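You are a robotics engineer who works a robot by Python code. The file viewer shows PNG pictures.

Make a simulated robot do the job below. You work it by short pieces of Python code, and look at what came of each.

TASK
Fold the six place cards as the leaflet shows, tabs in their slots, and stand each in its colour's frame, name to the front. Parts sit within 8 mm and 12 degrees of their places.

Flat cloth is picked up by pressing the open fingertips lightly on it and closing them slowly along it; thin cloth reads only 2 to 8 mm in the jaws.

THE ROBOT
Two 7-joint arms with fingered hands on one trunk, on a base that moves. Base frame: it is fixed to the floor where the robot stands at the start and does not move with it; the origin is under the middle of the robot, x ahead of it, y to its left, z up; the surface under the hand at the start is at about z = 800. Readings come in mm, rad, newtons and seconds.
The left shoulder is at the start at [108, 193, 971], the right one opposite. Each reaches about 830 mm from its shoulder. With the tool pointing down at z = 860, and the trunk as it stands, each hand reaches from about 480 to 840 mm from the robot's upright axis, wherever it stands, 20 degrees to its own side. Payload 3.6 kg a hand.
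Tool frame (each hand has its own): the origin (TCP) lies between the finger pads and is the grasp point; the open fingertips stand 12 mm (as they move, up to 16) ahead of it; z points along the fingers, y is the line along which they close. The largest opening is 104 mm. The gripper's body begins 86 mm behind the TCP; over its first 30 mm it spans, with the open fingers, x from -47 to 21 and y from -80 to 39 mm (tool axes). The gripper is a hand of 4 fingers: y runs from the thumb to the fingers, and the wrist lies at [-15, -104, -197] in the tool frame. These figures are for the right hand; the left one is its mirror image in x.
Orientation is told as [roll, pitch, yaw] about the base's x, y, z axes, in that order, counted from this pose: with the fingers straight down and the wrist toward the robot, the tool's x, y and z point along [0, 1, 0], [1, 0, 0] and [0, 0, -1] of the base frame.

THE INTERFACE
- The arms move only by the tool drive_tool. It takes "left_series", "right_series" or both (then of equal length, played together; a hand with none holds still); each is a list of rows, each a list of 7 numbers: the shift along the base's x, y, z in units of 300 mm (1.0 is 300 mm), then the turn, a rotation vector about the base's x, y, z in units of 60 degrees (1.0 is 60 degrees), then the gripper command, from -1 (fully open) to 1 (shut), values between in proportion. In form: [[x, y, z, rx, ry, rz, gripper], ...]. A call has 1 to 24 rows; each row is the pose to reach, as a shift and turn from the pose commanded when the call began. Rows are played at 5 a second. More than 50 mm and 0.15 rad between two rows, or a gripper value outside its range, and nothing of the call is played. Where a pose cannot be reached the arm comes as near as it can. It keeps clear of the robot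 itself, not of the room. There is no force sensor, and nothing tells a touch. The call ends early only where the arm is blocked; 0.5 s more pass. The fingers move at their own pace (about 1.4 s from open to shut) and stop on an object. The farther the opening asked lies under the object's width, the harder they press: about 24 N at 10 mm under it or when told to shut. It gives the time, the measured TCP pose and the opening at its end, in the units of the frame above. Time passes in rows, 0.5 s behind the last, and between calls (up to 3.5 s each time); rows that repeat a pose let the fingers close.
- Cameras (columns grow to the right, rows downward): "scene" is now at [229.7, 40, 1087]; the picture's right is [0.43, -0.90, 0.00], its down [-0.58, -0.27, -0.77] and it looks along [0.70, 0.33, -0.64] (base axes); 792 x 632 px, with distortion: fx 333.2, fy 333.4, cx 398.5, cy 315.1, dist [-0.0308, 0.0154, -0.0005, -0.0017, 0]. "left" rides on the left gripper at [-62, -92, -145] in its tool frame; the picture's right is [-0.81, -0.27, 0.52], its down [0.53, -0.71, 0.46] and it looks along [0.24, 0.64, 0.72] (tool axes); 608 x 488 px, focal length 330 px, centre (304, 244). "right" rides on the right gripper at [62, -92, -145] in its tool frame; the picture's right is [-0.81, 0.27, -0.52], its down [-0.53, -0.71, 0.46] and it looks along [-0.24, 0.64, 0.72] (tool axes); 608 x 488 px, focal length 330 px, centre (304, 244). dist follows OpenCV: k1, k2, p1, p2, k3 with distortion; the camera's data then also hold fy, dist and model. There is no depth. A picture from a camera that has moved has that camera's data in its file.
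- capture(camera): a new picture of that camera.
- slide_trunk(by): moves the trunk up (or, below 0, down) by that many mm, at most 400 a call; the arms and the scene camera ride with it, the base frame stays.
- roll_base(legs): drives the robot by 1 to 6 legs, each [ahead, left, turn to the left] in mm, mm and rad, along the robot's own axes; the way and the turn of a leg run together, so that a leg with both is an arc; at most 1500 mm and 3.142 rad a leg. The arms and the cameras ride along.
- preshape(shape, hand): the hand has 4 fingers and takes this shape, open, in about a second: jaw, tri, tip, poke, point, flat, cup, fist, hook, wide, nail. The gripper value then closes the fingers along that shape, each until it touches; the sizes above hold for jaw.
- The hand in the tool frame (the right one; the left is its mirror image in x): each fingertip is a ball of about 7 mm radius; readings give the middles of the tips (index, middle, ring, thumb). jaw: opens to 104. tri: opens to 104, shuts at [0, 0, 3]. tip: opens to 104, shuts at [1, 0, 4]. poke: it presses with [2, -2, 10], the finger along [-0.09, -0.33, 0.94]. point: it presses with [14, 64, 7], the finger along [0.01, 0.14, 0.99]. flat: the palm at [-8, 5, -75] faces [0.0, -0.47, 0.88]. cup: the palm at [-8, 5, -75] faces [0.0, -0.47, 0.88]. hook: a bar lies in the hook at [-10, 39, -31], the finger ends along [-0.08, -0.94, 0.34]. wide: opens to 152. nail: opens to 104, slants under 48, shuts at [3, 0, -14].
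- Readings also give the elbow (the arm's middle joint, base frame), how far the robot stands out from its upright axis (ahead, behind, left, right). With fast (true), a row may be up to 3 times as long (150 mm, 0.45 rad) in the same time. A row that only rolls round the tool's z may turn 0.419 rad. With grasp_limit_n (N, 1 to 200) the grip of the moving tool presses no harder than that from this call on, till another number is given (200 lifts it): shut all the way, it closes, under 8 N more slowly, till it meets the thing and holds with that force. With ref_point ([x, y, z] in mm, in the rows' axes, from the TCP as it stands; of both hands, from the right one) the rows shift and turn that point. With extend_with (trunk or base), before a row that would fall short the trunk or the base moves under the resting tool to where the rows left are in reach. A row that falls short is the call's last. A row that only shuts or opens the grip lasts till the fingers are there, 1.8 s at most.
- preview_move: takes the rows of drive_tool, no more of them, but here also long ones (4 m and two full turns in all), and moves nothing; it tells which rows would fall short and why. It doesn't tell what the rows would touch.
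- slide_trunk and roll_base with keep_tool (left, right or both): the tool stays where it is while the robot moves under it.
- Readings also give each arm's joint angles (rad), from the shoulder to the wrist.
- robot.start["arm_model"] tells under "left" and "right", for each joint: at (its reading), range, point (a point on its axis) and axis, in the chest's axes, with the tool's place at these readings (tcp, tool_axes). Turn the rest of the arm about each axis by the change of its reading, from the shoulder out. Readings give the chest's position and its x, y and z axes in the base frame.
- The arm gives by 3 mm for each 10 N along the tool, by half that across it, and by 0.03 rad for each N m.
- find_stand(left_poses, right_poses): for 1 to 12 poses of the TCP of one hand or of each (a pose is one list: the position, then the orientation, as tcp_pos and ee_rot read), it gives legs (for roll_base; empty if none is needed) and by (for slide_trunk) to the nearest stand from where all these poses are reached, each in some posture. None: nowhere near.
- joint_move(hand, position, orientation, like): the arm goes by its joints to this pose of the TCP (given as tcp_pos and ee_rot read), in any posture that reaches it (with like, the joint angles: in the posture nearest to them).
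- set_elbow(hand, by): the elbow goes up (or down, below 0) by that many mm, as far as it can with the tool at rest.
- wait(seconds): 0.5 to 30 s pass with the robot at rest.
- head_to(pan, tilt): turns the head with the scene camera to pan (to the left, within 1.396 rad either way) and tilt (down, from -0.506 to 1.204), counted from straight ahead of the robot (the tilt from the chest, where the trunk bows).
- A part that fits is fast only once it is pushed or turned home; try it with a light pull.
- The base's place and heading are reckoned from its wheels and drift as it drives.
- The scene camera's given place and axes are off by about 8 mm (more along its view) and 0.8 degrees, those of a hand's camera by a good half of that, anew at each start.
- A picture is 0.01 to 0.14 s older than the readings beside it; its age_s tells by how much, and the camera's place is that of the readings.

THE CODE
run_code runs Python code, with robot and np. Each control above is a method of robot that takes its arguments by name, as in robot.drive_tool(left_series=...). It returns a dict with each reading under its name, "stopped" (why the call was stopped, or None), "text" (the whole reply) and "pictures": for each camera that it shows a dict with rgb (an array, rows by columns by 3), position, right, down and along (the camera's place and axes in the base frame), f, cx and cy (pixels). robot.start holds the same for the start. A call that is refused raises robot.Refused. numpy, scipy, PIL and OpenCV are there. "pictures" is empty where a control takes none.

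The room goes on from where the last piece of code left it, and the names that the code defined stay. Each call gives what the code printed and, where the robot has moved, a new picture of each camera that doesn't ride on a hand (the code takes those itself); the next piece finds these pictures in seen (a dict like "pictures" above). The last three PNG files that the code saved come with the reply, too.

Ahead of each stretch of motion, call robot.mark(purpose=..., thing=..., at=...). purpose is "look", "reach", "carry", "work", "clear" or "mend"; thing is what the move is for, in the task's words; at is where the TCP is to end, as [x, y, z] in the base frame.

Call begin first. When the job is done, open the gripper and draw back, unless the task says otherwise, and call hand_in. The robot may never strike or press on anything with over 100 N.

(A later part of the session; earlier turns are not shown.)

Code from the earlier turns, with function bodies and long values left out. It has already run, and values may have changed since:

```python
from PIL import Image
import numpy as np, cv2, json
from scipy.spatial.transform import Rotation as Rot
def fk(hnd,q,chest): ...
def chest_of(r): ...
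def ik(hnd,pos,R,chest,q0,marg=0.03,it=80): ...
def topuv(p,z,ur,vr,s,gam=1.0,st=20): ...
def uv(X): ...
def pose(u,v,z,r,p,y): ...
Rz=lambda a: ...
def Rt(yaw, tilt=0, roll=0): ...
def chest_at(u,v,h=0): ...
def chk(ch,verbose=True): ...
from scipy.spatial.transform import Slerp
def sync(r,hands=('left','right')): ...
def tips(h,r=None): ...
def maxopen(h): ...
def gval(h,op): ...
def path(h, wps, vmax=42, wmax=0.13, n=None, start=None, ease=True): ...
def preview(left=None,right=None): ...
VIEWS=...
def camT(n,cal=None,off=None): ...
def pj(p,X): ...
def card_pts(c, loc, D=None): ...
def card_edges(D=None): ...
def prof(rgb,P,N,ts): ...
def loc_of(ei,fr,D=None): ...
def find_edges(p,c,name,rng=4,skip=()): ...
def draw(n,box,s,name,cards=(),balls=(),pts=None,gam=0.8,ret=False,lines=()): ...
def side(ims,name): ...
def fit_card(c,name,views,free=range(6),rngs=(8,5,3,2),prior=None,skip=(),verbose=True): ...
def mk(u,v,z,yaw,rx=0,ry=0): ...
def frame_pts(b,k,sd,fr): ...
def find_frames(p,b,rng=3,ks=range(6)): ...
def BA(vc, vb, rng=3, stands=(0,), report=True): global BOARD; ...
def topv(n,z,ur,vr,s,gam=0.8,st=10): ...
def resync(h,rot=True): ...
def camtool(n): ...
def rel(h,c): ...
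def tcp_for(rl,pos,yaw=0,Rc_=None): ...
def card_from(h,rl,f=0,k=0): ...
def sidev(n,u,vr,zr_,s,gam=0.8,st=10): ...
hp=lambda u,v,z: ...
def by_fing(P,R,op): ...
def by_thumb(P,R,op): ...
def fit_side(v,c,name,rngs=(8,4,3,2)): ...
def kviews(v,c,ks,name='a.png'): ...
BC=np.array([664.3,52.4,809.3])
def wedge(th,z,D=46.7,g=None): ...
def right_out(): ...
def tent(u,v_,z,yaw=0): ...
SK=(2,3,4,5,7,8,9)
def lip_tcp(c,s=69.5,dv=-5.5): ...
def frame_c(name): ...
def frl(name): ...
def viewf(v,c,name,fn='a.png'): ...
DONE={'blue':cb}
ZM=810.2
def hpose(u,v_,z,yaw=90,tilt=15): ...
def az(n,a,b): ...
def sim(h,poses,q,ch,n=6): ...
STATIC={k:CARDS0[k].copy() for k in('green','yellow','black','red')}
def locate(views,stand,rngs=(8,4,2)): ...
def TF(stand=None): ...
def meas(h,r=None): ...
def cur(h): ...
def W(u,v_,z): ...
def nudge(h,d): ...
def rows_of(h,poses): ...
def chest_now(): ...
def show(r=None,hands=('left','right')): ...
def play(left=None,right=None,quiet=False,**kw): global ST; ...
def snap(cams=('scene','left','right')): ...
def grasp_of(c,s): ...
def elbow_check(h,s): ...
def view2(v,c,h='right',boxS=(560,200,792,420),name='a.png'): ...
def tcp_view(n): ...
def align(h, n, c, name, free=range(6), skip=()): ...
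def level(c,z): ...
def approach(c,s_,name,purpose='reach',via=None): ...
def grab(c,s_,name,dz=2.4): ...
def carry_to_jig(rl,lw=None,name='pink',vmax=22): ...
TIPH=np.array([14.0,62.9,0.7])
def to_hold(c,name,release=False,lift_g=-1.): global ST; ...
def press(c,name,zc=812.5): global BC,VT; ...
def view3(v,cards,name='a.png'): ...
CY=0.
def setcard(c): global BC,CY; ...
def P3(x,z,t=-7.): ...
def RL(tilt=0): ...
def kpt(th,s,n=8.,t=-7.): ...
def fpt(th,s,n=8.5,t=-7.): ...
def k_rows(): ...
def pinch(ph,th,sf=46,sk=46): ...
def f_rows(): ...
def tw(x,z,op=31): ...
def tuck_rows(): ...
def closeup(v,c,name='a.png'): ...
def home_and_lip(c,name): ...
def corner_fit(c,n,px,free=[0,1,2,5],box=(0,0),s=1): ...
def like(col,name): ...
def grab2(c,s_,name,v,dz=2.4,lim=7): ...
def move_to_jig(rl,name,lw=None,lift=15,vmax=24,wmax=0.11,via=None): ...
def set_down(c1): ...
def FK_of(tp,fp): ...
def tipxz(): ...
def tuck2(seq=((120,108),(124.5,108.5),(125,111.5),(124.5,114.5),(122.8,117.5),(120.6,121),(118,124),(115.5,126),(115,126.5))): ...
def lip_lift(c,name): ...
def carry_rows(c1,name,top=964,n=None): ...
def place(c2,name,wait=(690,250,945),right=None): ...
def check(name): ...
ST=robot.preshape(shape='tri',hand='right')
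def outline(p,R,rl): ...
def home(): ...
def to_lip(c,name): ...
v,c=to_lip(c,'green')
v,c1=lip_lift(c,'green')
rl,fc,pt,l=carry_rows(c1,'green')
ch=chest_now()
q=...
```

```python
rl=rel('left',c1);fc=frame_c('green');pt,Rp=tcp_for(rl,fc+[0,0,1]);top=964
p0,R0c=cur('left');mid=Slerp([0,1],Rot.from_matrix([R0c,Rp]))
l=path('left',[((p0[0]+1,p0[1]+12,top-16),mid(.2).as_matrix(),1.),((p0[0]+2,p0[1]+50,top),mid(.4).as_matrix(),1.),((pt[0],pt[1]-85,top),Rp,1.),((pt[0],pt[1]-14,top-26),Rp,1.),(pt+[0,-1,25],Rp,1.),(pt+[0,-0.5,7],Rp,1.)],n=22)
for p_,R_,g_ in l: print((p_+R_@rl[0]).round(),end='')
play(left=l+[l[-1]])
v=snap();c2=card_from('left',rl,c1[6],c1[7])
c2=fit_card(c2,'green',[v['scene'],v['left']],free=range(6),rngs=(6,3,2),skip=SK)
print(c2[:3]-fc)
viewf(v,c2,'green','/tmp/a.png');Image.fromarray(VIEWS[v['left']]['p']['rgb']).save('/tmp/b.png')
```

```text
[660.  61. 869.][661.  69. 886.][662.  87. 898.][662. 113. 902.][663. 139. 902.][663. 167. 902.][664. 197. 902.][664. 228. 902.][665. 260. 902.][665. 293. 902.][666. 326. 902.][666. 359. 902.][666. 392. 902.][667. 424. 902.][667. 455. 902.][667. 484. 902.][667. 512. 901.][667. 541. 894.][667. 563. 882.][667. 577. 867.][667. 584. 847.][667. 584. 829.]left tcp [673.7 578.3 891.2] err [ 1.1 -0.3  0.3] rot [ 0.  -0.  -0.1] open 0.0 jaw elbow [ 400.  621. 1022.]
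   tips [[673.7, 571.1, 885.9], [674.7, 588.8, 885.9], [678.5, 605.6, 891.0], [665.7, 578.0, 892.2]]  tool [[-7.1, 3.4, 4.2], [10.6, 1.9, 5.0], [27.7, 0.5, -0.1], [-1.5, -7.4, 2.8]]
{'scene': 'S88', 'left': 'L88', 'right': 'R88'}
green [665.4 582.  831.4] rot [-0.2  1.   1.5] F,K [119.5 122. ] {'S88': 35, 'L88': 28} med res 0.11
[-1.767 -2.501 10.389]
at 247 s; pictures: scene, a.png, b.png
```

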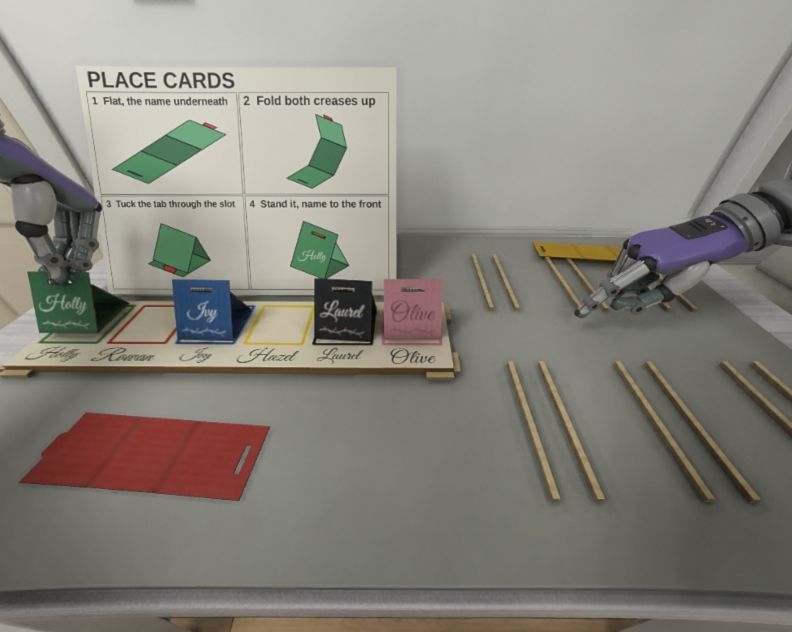

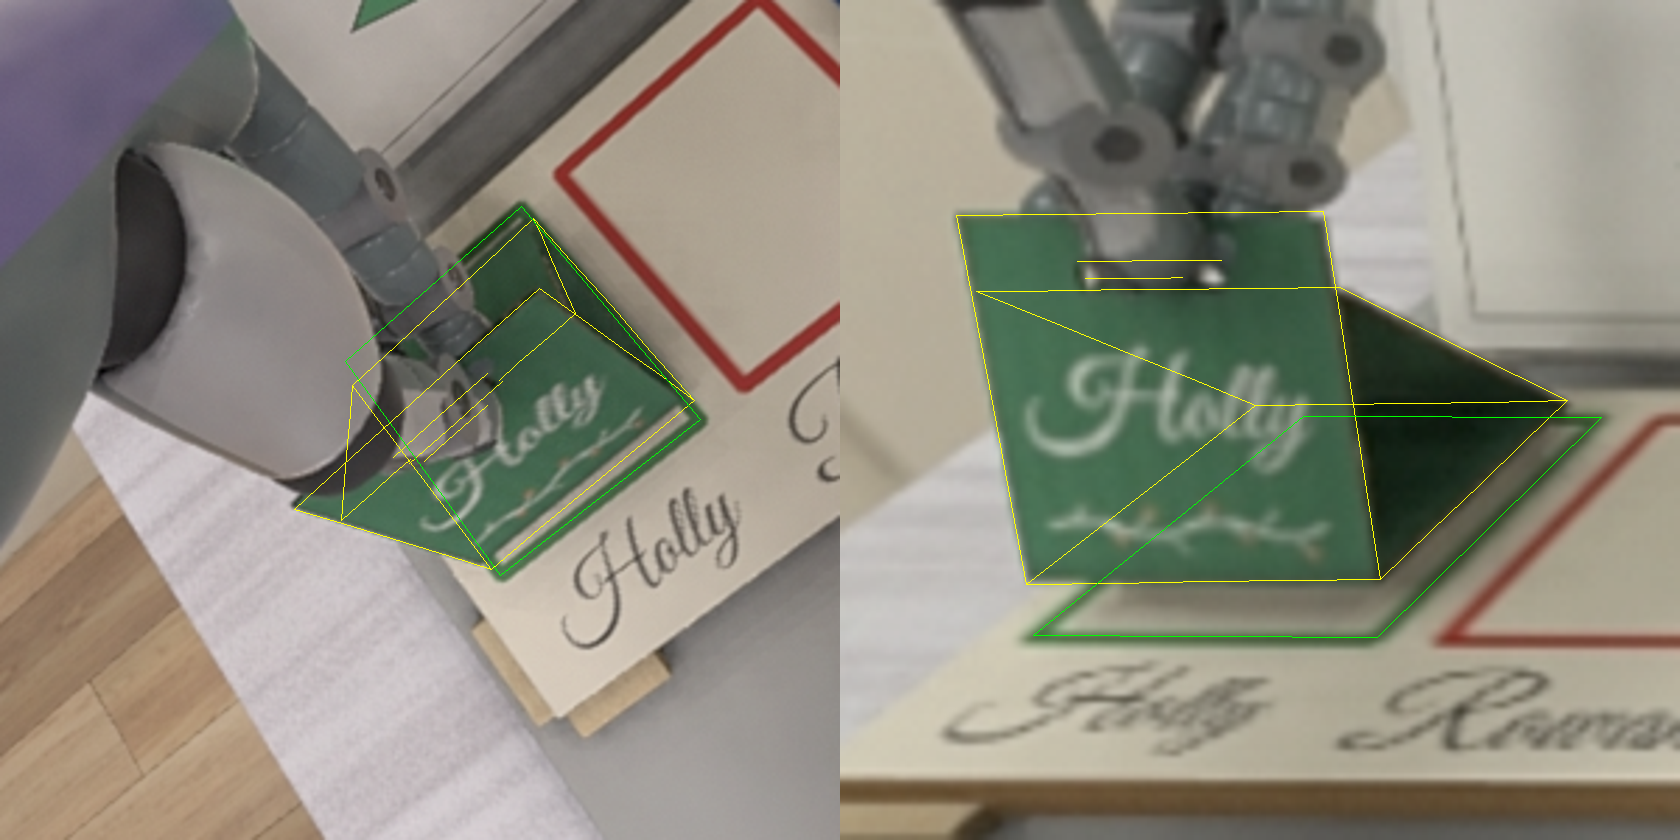

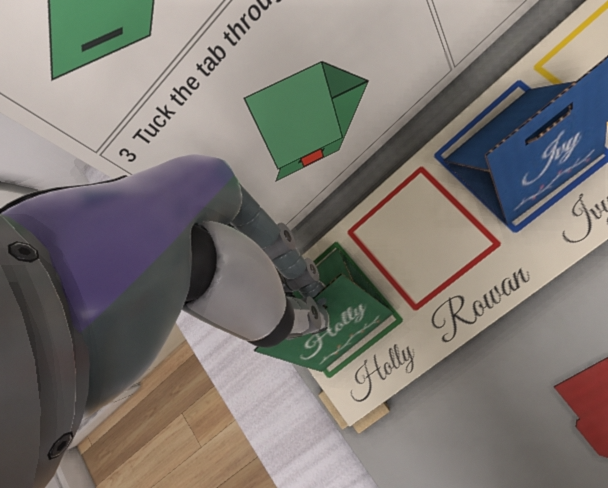

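```python
a=topv(v['left'],809,(480,680),(460,740),3.6);b=topv(v['left'],800,(480,680),(460,740),3.6);side([a,b],'/tmp/a.png')
cr=fit_card(STATIC['red'],'red',[v['scene'],v['left']],free=[0,1,2,5],rngs=(6,3,2))
for name,(pp,yaw,tl) in dict(drag0=((502,430,821),-4,0),drag0b=((502,430,821),-30,0),drag1=((505,610,821),-4,0),pinch=((510,655,812),-4,0),mid=((520,400,835),-45,0),mid2=((560,200,835),-80,0),jig=((712,53,820),-90,0)).items():
    q,e=ik('left',np.array(pp,float),Rt(yaw,tl),ch,np.array(ST['left_joint angles']),marg=0.0,it=200);P_=fk('left',q,ch)[2];print(name,'err %.1f'%e,q.round(2),'elbow',P_[3].round())
print([ (j['range']) for j in robot.start['arm_model']['left']['joints']] if isinstance(robot.start['arm_model']['left'],dict) and 'joints' in robot.start['arm_model']['left'] else robot.start['arm_model']['left'])
```

```text
red [501.  418.3 809.6] rot [ 0.1 -0.2 85.9] F,K [0. 0.] {'S88': 125, 'L88': 17} med res 0.18
drag0 err 27.8 [ 1.6   1.59 -0.64  2.51  1.41 -1.32  0.88] elbow [246. 683. 981.]
drag0b err 2.8 [ 2.32  1.71 -1.4   2.51  1.57 -1.1   0.32] elbow [206. 684. 973.]
drag1 err 0.1 [ 2.44  1.99 -1.51  2.22  1.54 -1.16  0.17] elbow [122. 667. 952.]
pinch err 0.1 [ 2.43  1.99 -1.54  2.06  1.6  -1.12 -0.  ] elbow [123. 667. 953.]
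mid err 0.2 [ 2.37  1.56 -1.41  2.42  1.71 -1.1   0.1 ] elbow [253. 682. 977.]
mid2 err 0.0 [ 2.29  0.8  -1.38  2.11  1.74 -1.09 -0.07] elbow [461. 574. 980.]
jig err 0.1 [ 2.24  0.09 -1.34  1.04  1.82 -1.23 -0.66] elbow [536. 370. 968.]
{'at': [2.82202, 1.26152, -1.05226, 1.67429, 1.59261, -2.0101, 0.41068], 'range': [[-1.15192, 2.96706], [-0.40143, 2.56563], [-2.56563, 2.56563], [0.03491, 2.51327], [-2.86234, 2.86234], [-2.00713, 2.00713], [-3.00197, 3.00197]], 'point': [[20.0, 124.6, 0.0], [20.0, 192.6, 0.0], [29.0, 281.8, 27.1], [43.7, 482.1, 117.6], [25.6, 475.6, 212.4], [-17.3, 404.8, 389.8], [36.2, 404.8, 376.9]], 'axis': [[0.0, -1.0, 0.0], [-0.9494, 0.0, 0.3142], [-0.0956, -0.9525, -0.289], [0.9729, -0.1509, 0.1753], [0.2193, 0.3615, -0.9062], [-0.0946, -0.9166, -0.3885], [-0.9721, 0.001, 0.2344]], 'slides': [False, False, False, False, False, False, False], 'tcp': [188.6, 389.6, 303.9], 'tool_axes': [[0.0011, 1.0, 0.0004], [0.7722, -0.0011, 0.6353], [0.6353, -0.0004, -0.7722]]}
at 247 s; pictures: none, as the robot has not moved
```

View /tmp/a.png

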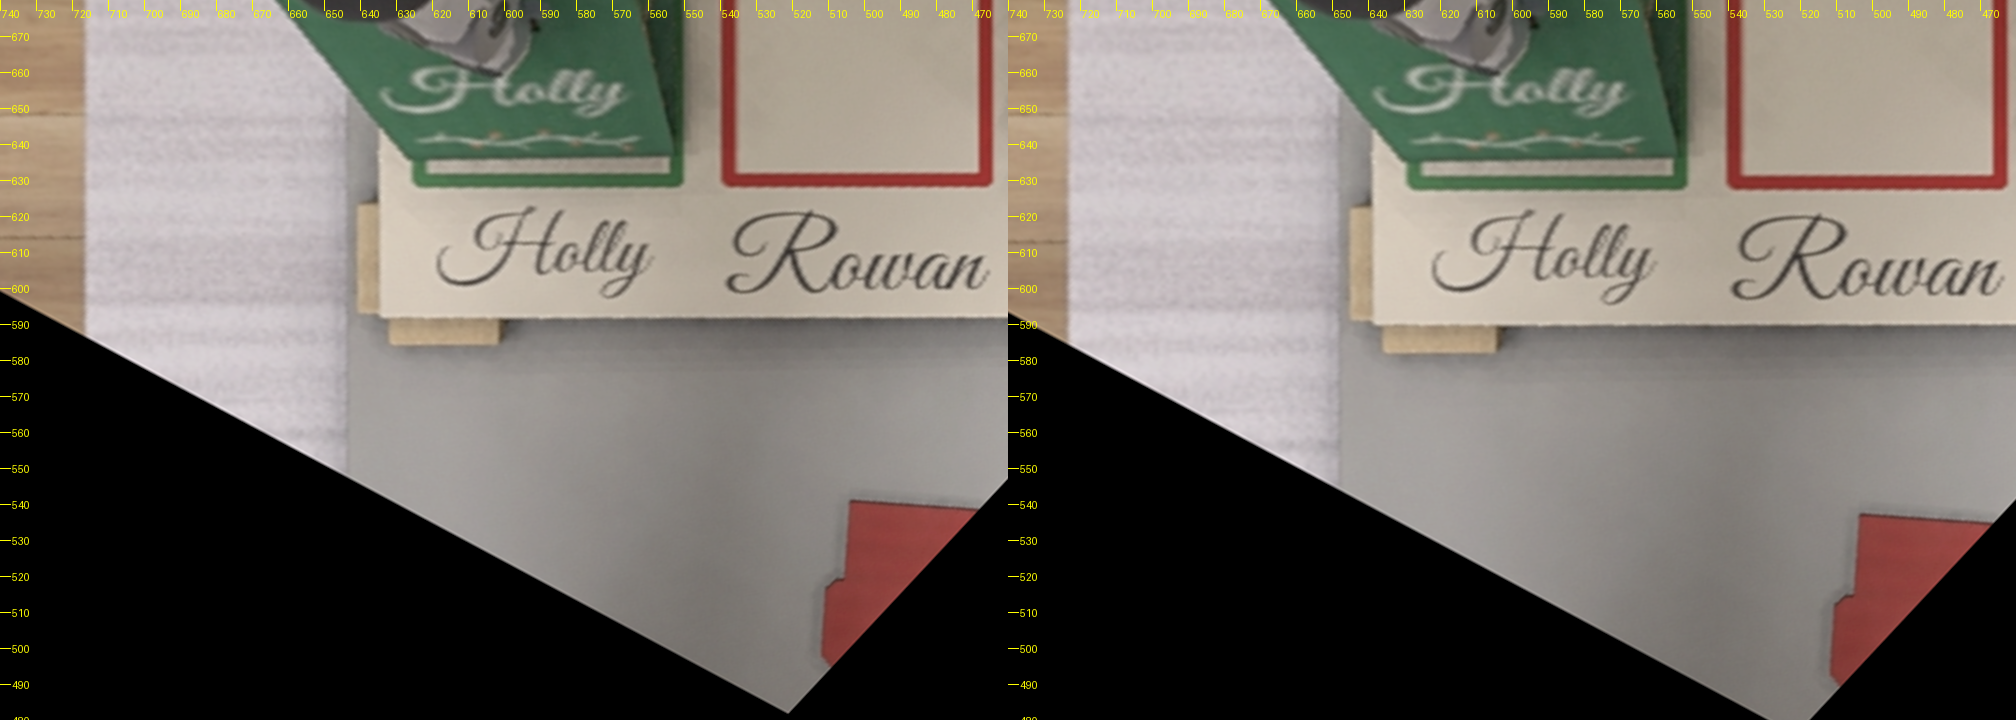

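```python
print(camT('S88')['position'],camT('L88')['position'],camT('R87')['position'])
ims=[topv(n_,805,(560,760),(600,760),3.4,gam=0.9) for n_ in ('L88','S88','R87')]
side(ims,'/tmp/c.png')
for k_ in list(VIEWS)[:8]: print(k_,camT(k_)['position'].round(),camT(k_)['along'].round(2))
print([ (k_,camT(k_)['position'].round().tolist()) for k_ in VIEWS if k_[0]=='L' and camT(k_)['position'][1]>300])
```

```text
[ 348.44   189.226 1095.823] [ 649.402  517.788 1067.151] [ 617.662 -221.561  943.742]
S0 [ 223.   15. 1100.] [ 0.74  0.23 -0.63]
L0 [ 379.  274. 1247.] [ 0.68  0.14 -0.72]
R0 [ 356.  -28. 1210.] [ 0.6  -0.34 -0.72]
S1 [ 306.  124. 1100.] [ 0.7   0.33 -0.63]
L1 [ 422.  403. 1247.] [ 0.65  0.24 -0.72]
R1 [ 443.  102. 1209.] [ 0.64 -0.25 -0.72]
S2 [ 318.   98. 1098.] [ 0.77  0.09 -0.63]
L2 [ 422.  403. 1247.] [ 0.65  0.24 -0.72]
[('L1', [422.0, 403.0, 1247.0]), ('L2', [422.0, 403.0, 1247.0]), ('L30', [651.0, 358.0, 1065.0]), ('L32', [655.0, 358.0, 1102.0]), ('L33', [682.0, 462.0, 1101.0]), ('L88', [649.0, 518.0, 1067.0])]
at 247 s; pictures: c.png
```

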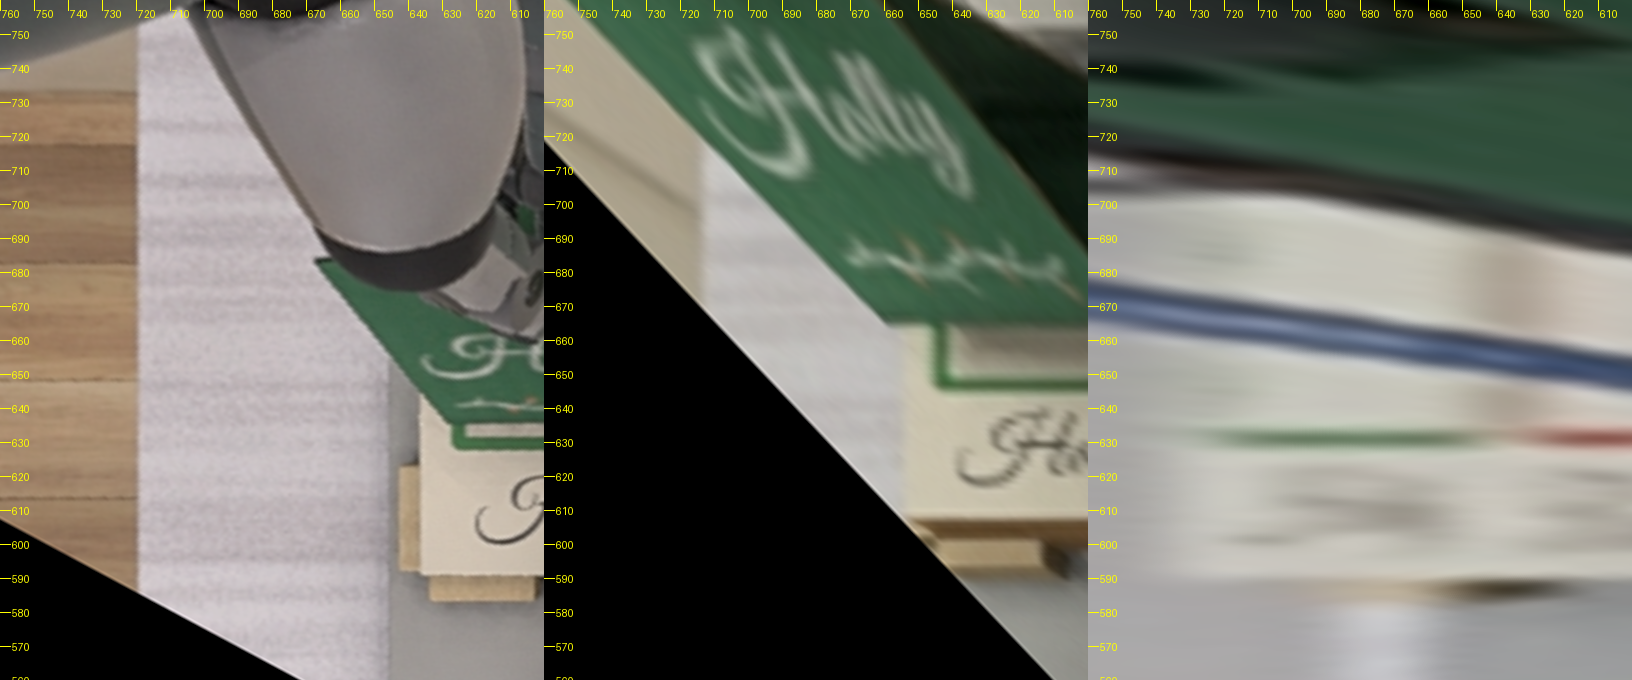

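```python
ims=[topv(n_,800,(380,760),(600,760),2.2,gam=0.9) for n_ in ('S0','L0','S1','L1','L88')]
side(ims,'/tmp/c.png')
ln=[[(407,vv,809) for vv in (100,200,300)],[(407,vv,800) for vv in (100,200,300)],[(397,vv,800) for vv in (100,200,300)]]
side([draw('S88',(330,560,430,632),9,None,ret=True,lines=[[(407,vv,809) for vv in (190,200)],[(407,vv,800) for vv in (190,200)],[(397,vv,800) for vv in (190,200)]]),draw('S0',(0,280,100,352),9,None,ret=True)],'/tmp/d.png')
```

```text
at 247 s; pictures: c.png, d.png
```

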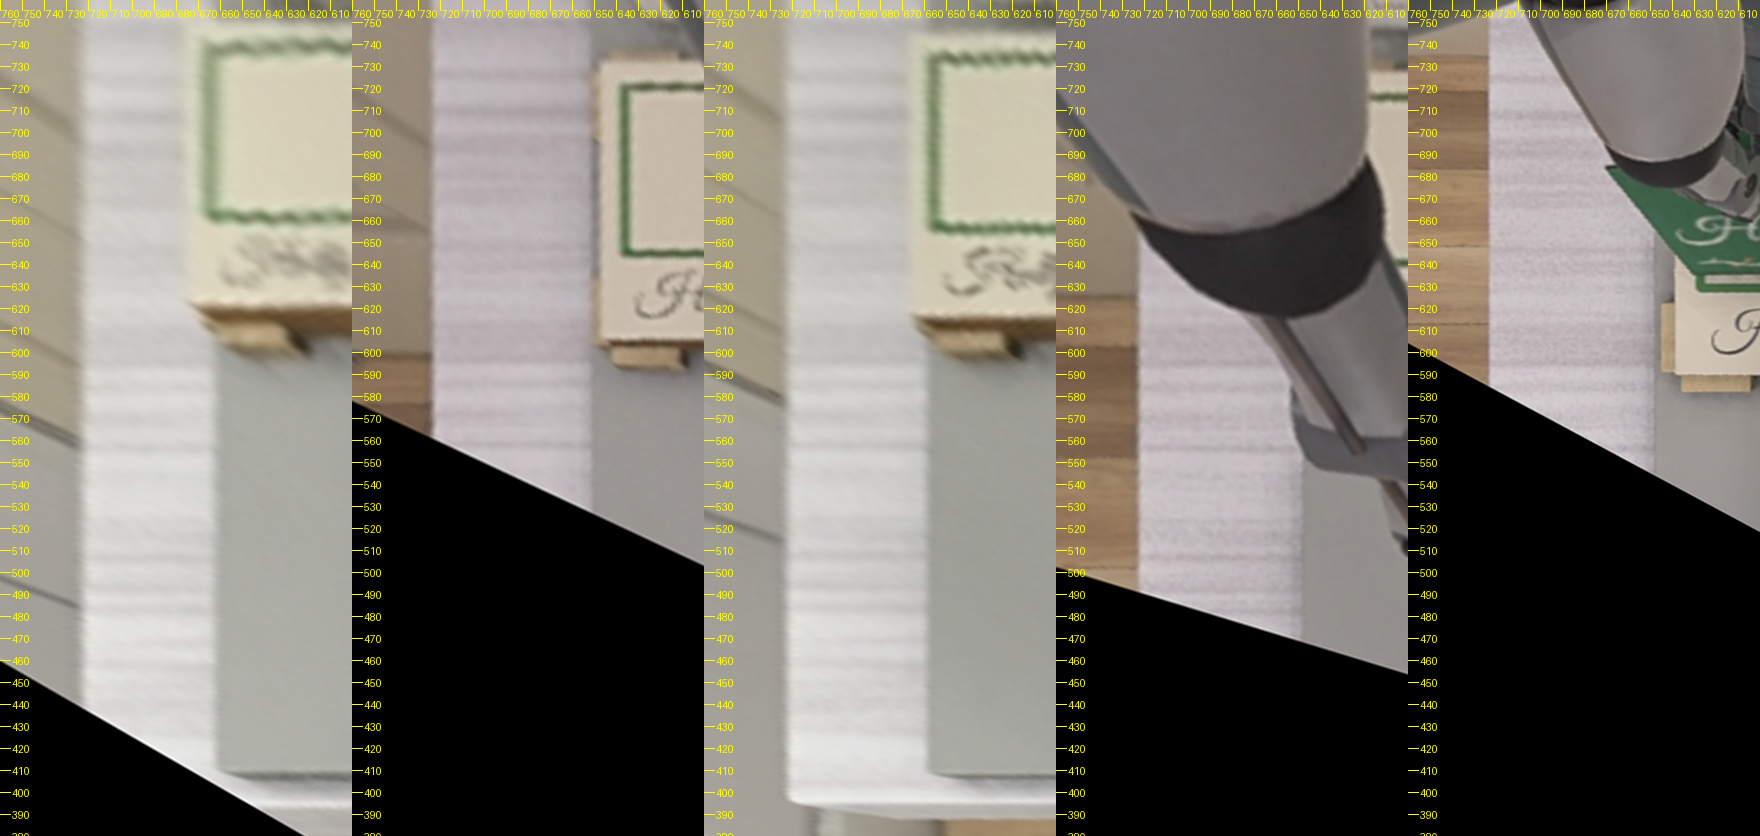

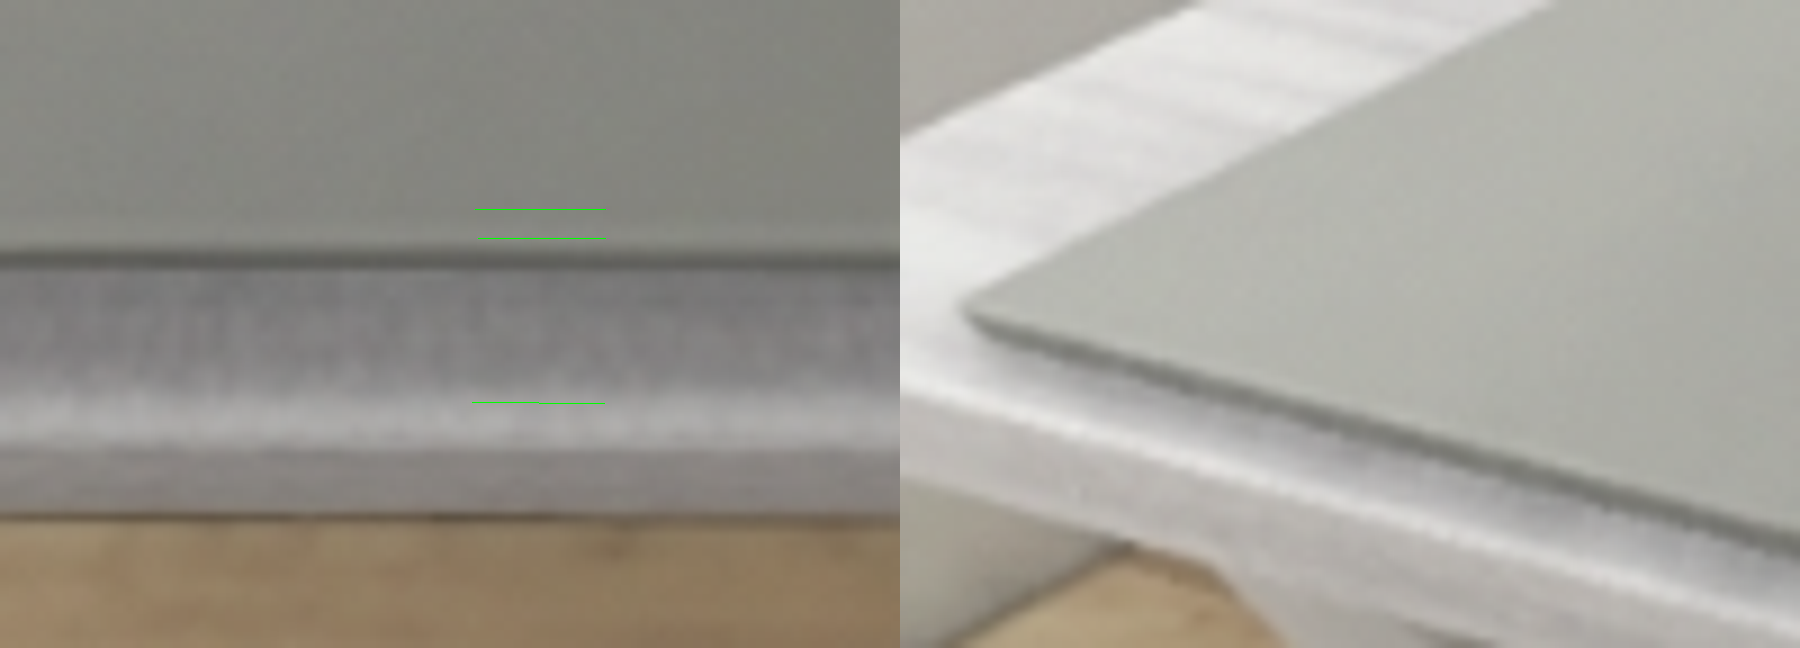

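```python
cr=mk(501.2,418.4,ZM,85.9)
def lpose(u,v_,z,yaw,tilt,op=28):
    R=Rt(yaw,tilt);return (np.array([u,v_,z],float)-R@np.array([2.5,op/2+7,4.0]),R,gval('left',op))
for yaw,tl in ((-10,-15),(-15,-20),(-4,-20),(-4,-25),(-20,-15)):
    out=[]
    for vv in (433,530,628):
        p_,R_,_=lpose(503,vv,815,yaw,tl)
        q,e=ik('left',p_,R_,ch,np.array([2.3,1.7,-1.4,2.3,1.57,-1.1,0.3]),marg=0.0,it=200);out.append(('%.1f'%e,q.round(2).tolist(),fk('left',q,ch)[2][3].round().tolist()))
    print(yaw,tl);[print('   ',o) for o in out]
```

```text
-10 -15
    ('0.2', [2.33, 1.52, -1.31, 2.51, 1.56, -1.5, 0.82], [264.0, 681.0, 979.0])
    ('0.2', [2.32, 1.78, -1.33, 2.33, 1.62, -1.43, 0.39], [186.0, 682.0, 974.0])
    ('0.0', [2.29, 1.87, -1.34, 2.05, 1.68, -1.41, 0.02], [157.0, 677.0, 974.0])
-15 -20
    ('0.1', [2.33, 1.46, -1.31, 2.43, 1.63, -1.55, 0.72], [283.0, 678.0, 981.0])
    ('0.0', [2.31, 1.7, -1.33, 2.26, 1.67, -1.52, 0.31], [210.0, 684.0, 975.0])
    ('0.0', [2.29, 1.8, -1.33, 1.99, 1.69, -1.52, -0.06], [180.0, 681.0, 975.0])
-4 -20
    ('0.0', [2.33, 1.44, -1.31, 2.46, 1.6, -1.6, 0.94], [289.0, 677.0, 981.0])
    ('0.0', [2.31, 1.7, -1.32, 2.29, 1.62, -1.55, 0.53], [211.0, 684.0, 976.0])
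    ('0.0', [2.29, 1.81, -1.33, 2.03, 1.64, -1.52, 0.16], [177.0, 681.0, 975.0])
-4 -25
    ('0.0', [2.33, 1.39, -1.31, 2.39, 1.65, -1.66, 0.93], [306.0, 672.0, 982.0])
    ('0.1', [2.31, 1.63, -1.32, 2.23, 1.65, -1.63, 0.54], [232.0, 684.0, 977.0])
    ('0.1', [2.28, 1.74, -1.32, 1.97, 1.64, -1.62, 0.17], [199.0, 683.0, 976.0])
-20 -15
    ('0.0', [2.33, 1.55, -1.32, 2.48, 1.61, -1.45, 0.6], [257.0, 682.0, 979.0])
    ('0.2', [2.32, 1.78, -1.34, 2.29, 1.68, -1.41, 0.18], [186.0, 682.0, 974.0])
    ('0.1', [2.29, 1.86, -1.35, 2.0, 1.74, -1.42, -0.19], [161.0, 678.0, 973.0])
at 247 s; pictures: none, as the robot has not moved
```

```python
E=[(402,622,1020),(290,680,980),(200,684,975),(122,667,952)]
ims=[]
for n_ in ('R86','R55','R56'):
    ims.append(draw(n_,(0,0,608,488),1.1,None,[],[],ret=True,lines=[E,[(397,723,800),(900,723,800)],[(200,760,0),(200,760,1000)],[(122,760,0),(122,760,1000)],[(397,760,0),(397,760,1000)]]))
side(ims,'/tmp/c.png')
print([ (n_,pj(camT(n_),np.array(E,float)).round().tolist()) for n_ in ('R86','R55','S0','S1')])
```

```text
[('R86', [[289.0, -117.0], [234.0, -130.0], [192.0, -166.0], [144.0, -190.0]]), ('R55', [[411.0, -159.0], [344.0, -183.0], [297.0, -228.0], [244.0, -255.0]]), ('S0', [[-179.0, 139.0], [-530.0, 205.0], [-1646.0, 266.0], [-5134.0, 762.0]]), ('S1', [[-94.0, 160.0], [-395.0, 238.0], [-1409.0, 330.0], [-5483.0, 1056.0]])]
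at 247 s; pictures: none, as the robot has not moved
```

View /tmp/c.png

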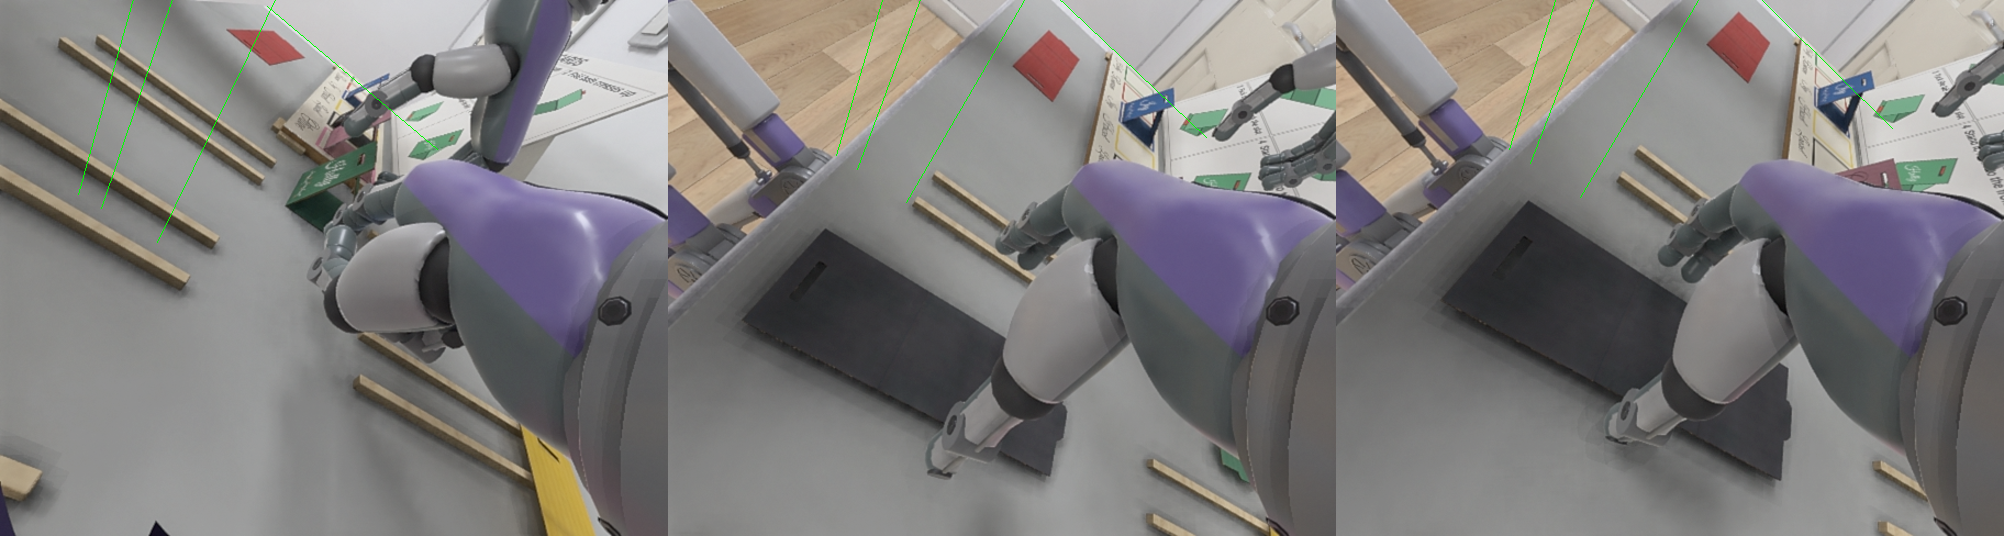

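```python
fc=frame_c('green');rl=rel('left',c2);pd,Rp=tcp_for(rl,fc+[0.3,0,0.6]);p0,R0c=cur('left');mid=Slerp([0,1],Rot.from_matrix([R0c,Rp]))
g28=gval('left',28)
robot.mark(purpose='carry',thing='green place card',at=W(*pd))
play(left=[(p0+(pd-p0)*[.7,.7,.35],mid(.7).as_matrix(),1.),(p0+(pd-p0)*[1,1,.8],Rp,1.),(pd,Rp,1.),(pd,Rp,1.)],quiet=True)
robot.mark(purpose='clear',thing='green place card',at=W(*(pd+[10,0,46])))
a=(pd,Rp,g28)
s=[a,a]+path('left',[(pd+[8,0,18],Rp,g28),(pd+[10,0,46],Rt(-8,-26),g28)],start=a,vmax=20)
play(left=s,quiet=True)
st=card_pts(cr,[[15,0]])[0];YD,TD=-15,-22
robot.mark(purpose='reach',thing='red place card',at=W(*lpose(st[0],st[1],815,YD,TD)[0]))
s=path('left',[((635,555,934),Rt(-11,-24),g28),lpose(570,490,885,YD,TD),lpose(st[0]+6,st[1]+4,845,YD,TD),lpose(st[0],st[1],829,YD,TD)],vmax=34)
for p_,R_,g_ in s: print((p_+R_@[2.5,21,4]).round(),end='')
preview(left=s);play(left=s+[s[-1]])
v=snap();cp=fit_card(tent(fc[0],fc[1],fc[2]+1),'green',[v['scene'],v['left']],free=[0,1,5,6],rngs=(6,3,2),skip=SK);print((cp[:3]-fc).round(1));DONE['green']=cp
c1=fit_card(cr,'red',[v['left']],free=[0,1,2,5],rngs=(6,3,2));print(tcp_view(v['left'])[0],cur('left')[0])
view2(v,c1,h='left',boxS=(0,240,300,540),name='/tmp/a.png')
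```

```text
[683. 572. 919.][662. 560. 921.][639. 545. 920.][615. 527. 911.][591. 507. 897.][567. 488. 884.][544. 467. 872.][523. 449. 860.][509. 438. 846.][502. 433. 829.]every row is in reach
left fingertips at the last pose, as now bent (base frame): [[434.0, 490.0, 827.0], [437.0, 507.0, 828.0], [441.0, 523.0, 832.0], [396.0, 500.0, 845.0]]
left tcp [483.3 434.2 839.8] err [-1.  -1.4 -0.8] rot [-0.   0.4 -0.1] open 26.5 jaw elbow [291. 677. 989.]
   tips [[498.2, 424.2, 827.1], [503.5, 440.1, 827.8], [509.5, 455.5, 831.2], [463.0, 440.0, 845.2]]  tool [[-5.8, 20.6, 5.3], [10.9, 21.2, 4.2], [27.4, 21.6, 0.4], [0.3, -21.6, 3.0]]
{'scene': 'S89', 'left': 'L89', 'right': 'R89'}
green [668.2 585.8 822. ] rot [ 0.   0.  -0.5] F,K [118.8 122. ] {'S89': 36, 'L89': 0} med res 0.08
[1.1 1.3 1. ]
red [502.3 418.2 809.4] rot [ 0.   0.  85.9] F,K [0. 0.] {'L89': 88} med res 0.06
[485.494 433.567 838.905] [484.265 435.598 840.575]
at 253 s; pictures: scene, a.png
```

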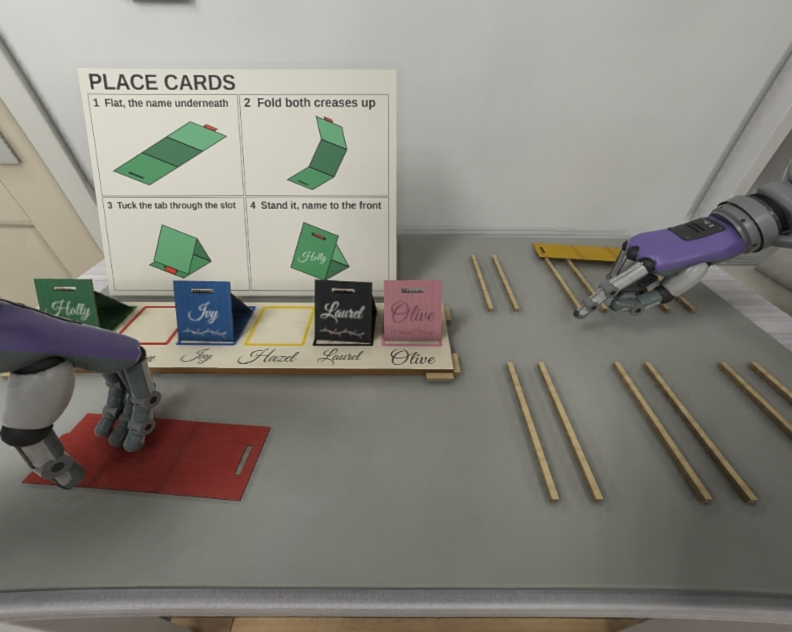

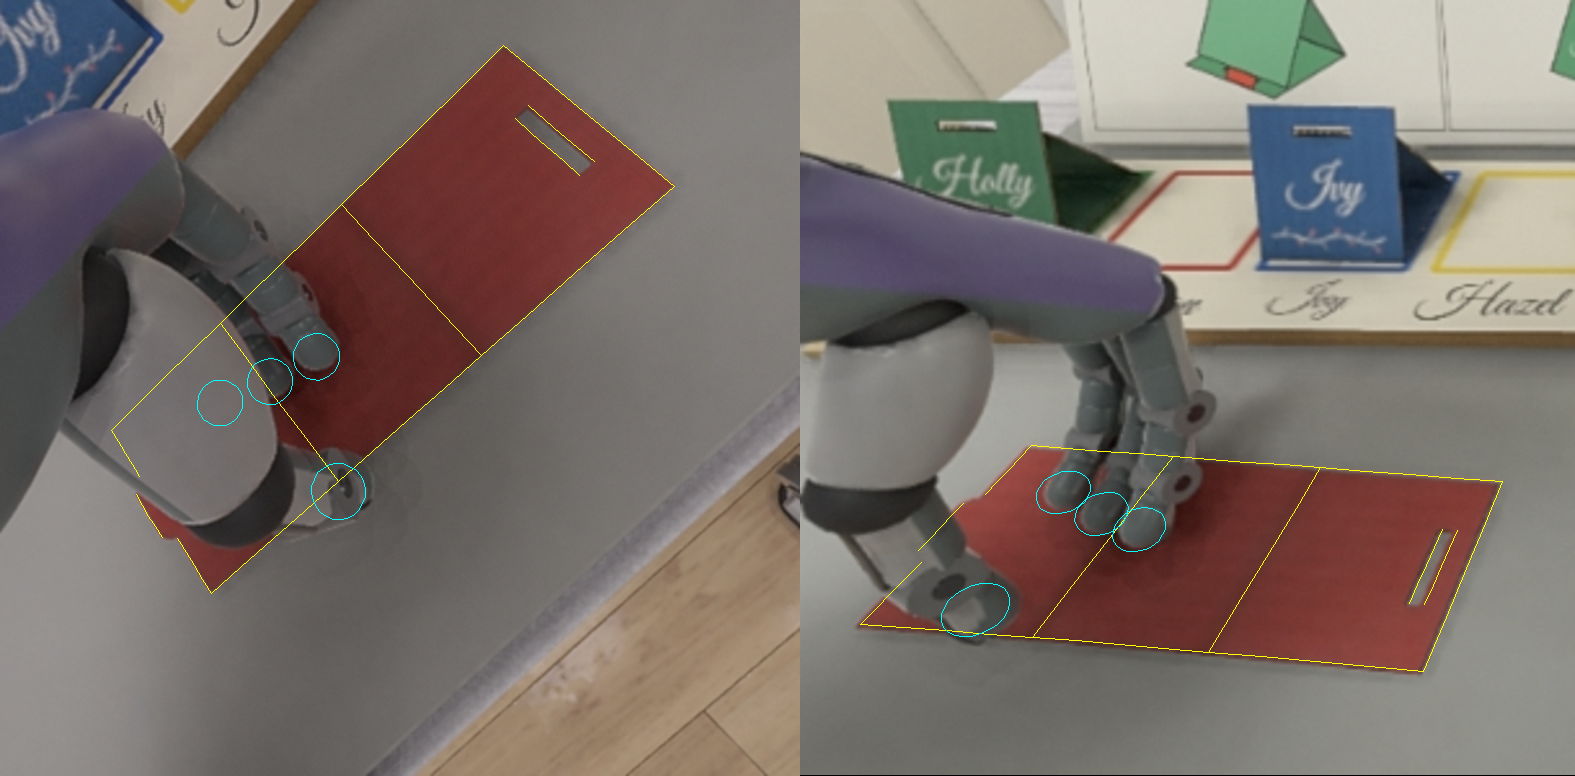

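```python
zd=816.6
robot.mark(purpose='work',thing='red place card',at=W(*lpose(st[0]+2,628,zd,YD,TD)[0]))
s=[lpose(st[0],st[1],z,YD,TD) for z in (823,819,zd)]+[lpose(st[0]+d*0.01,st[1]+d,zd,YD,TD) for d in (3,10,20,32,42)]
play(left=s)
v=snap(('scene','left'));c1=cr.copy();c1[1]+=38
c1=fit_card(c1,'red',[v['left']],free=[0,1,2,5],rngs=(14,8,4,2));print(tcp_view(v['left'])[0],cur('left')[0])
view2(v,c1,h='left',boxS=(0,240,300,540),name='/tmp/a.png')
```

```text
left tcp [486.1 476.1 828.4] err [ 1.4 -1.5  0.2] rot [-0.2 -0.2 -0.2] open 29.2 jaw elbow [257. 680. 980.]
   tips [[501.7, 466.0, 817.0], [506.4, 481.8, 816.6], [512.5, 497.3, 819.9], [465.3, 481.1, 833.5]]  tool [[-5.6, 20.7, 4.0], [10.9, 21.2, 4.2], [27.4, 21.6, 0.4], [-0.6, -21.7, 3.2]]
{'scene': 'S90', 'left': 'L90'}
red [503.4 456.2 810.4] rot [ 0.   0.  85.8] F,K [0. 0.] {'L90': 57} med res 0.07
[485.482 476.156 829.58 ] [484.685 477.598 828.175]
at 256 s; pictures: scene, a.png
```

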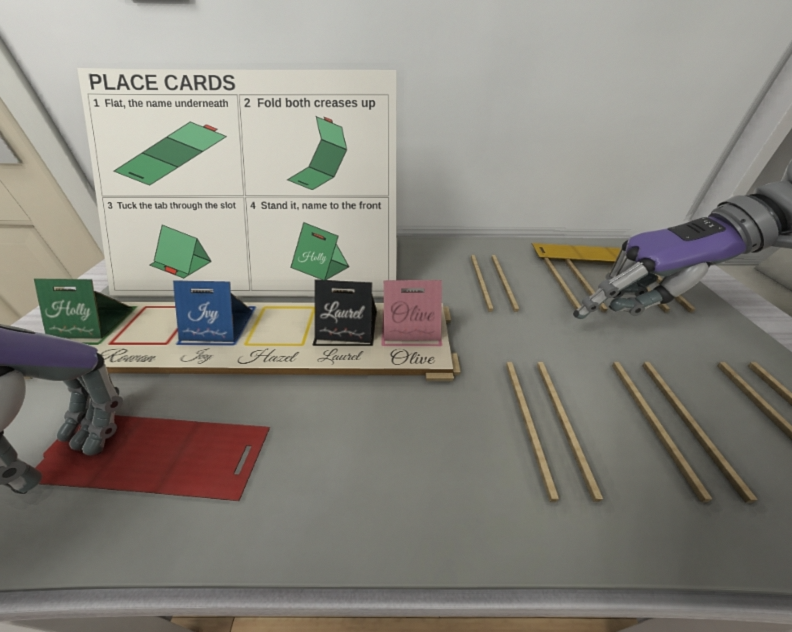

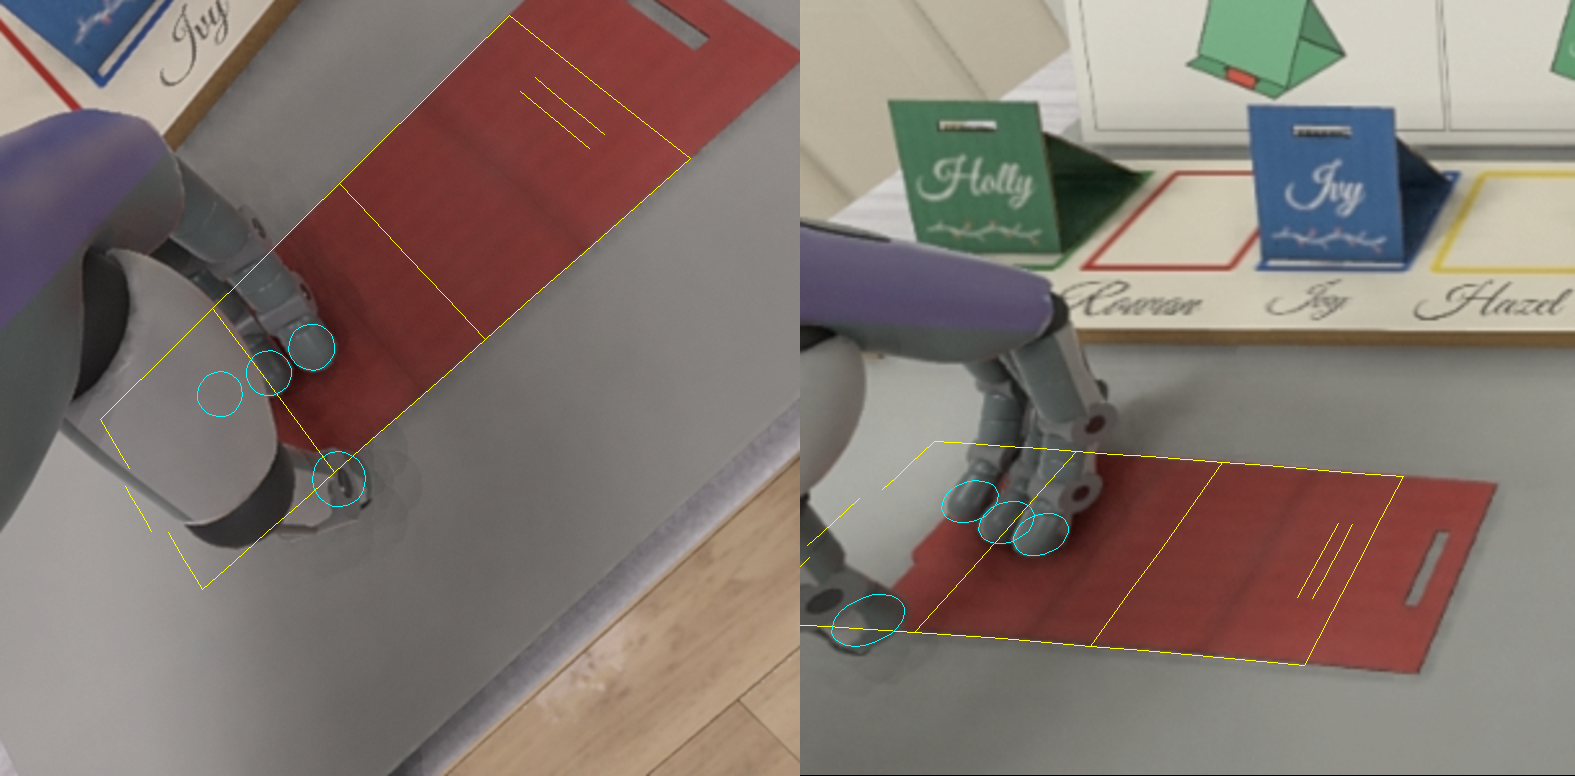

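```python
zd=813.6;v0=st[1]+42
s=[lpose(st[0]+.4,v0,z,YD,TD) for z in (815,zd)]+[lpose(st[0]+.4,v0+d,zd,YD,TD) for d in (3,9,16)]
play(left=s)
v=snap(('scene','left'))
c1=fit_card(cr,'red',[v['scene']],free=[0,1,5],rngs=(16,10,6,4,2));print(tcp_view(v['left'])[0],cur('left')[0])
view2(v,c1,h='left',boxS=(0,240,300,540),name='/tmp/a.png')
```

```text
left tcp [485.5 491.4 827.8] err [ 0.8 -2.2  2.6] rot [-0.4 -0.4 -0.2] open 29.2 jaw elbow [242. 686. 977.]
   tips [[501.2, 481.3, 816.5], [505.9, 497.1, 816.1], [511.9, 512.6, 819.4], [464.7, 496.4, 832.8]]  tool [[-5.6, 20.7, 4.0], [10.9, 21.2, 4.2], [27.4, 21.6, 0.4], [-0.6, -21.7, 3.2]]
{'scene': 'S91', 'left': 'L91'}
red [500.6 419.1 810.2] rot [ 0.   0.  85.8] F,K [0. 0.] {'S91': 115} med res 0.10
[485.74  491.263 828.406] [484.665 493.598 825.175]
at 258 s; pictures: scene, a.png
```

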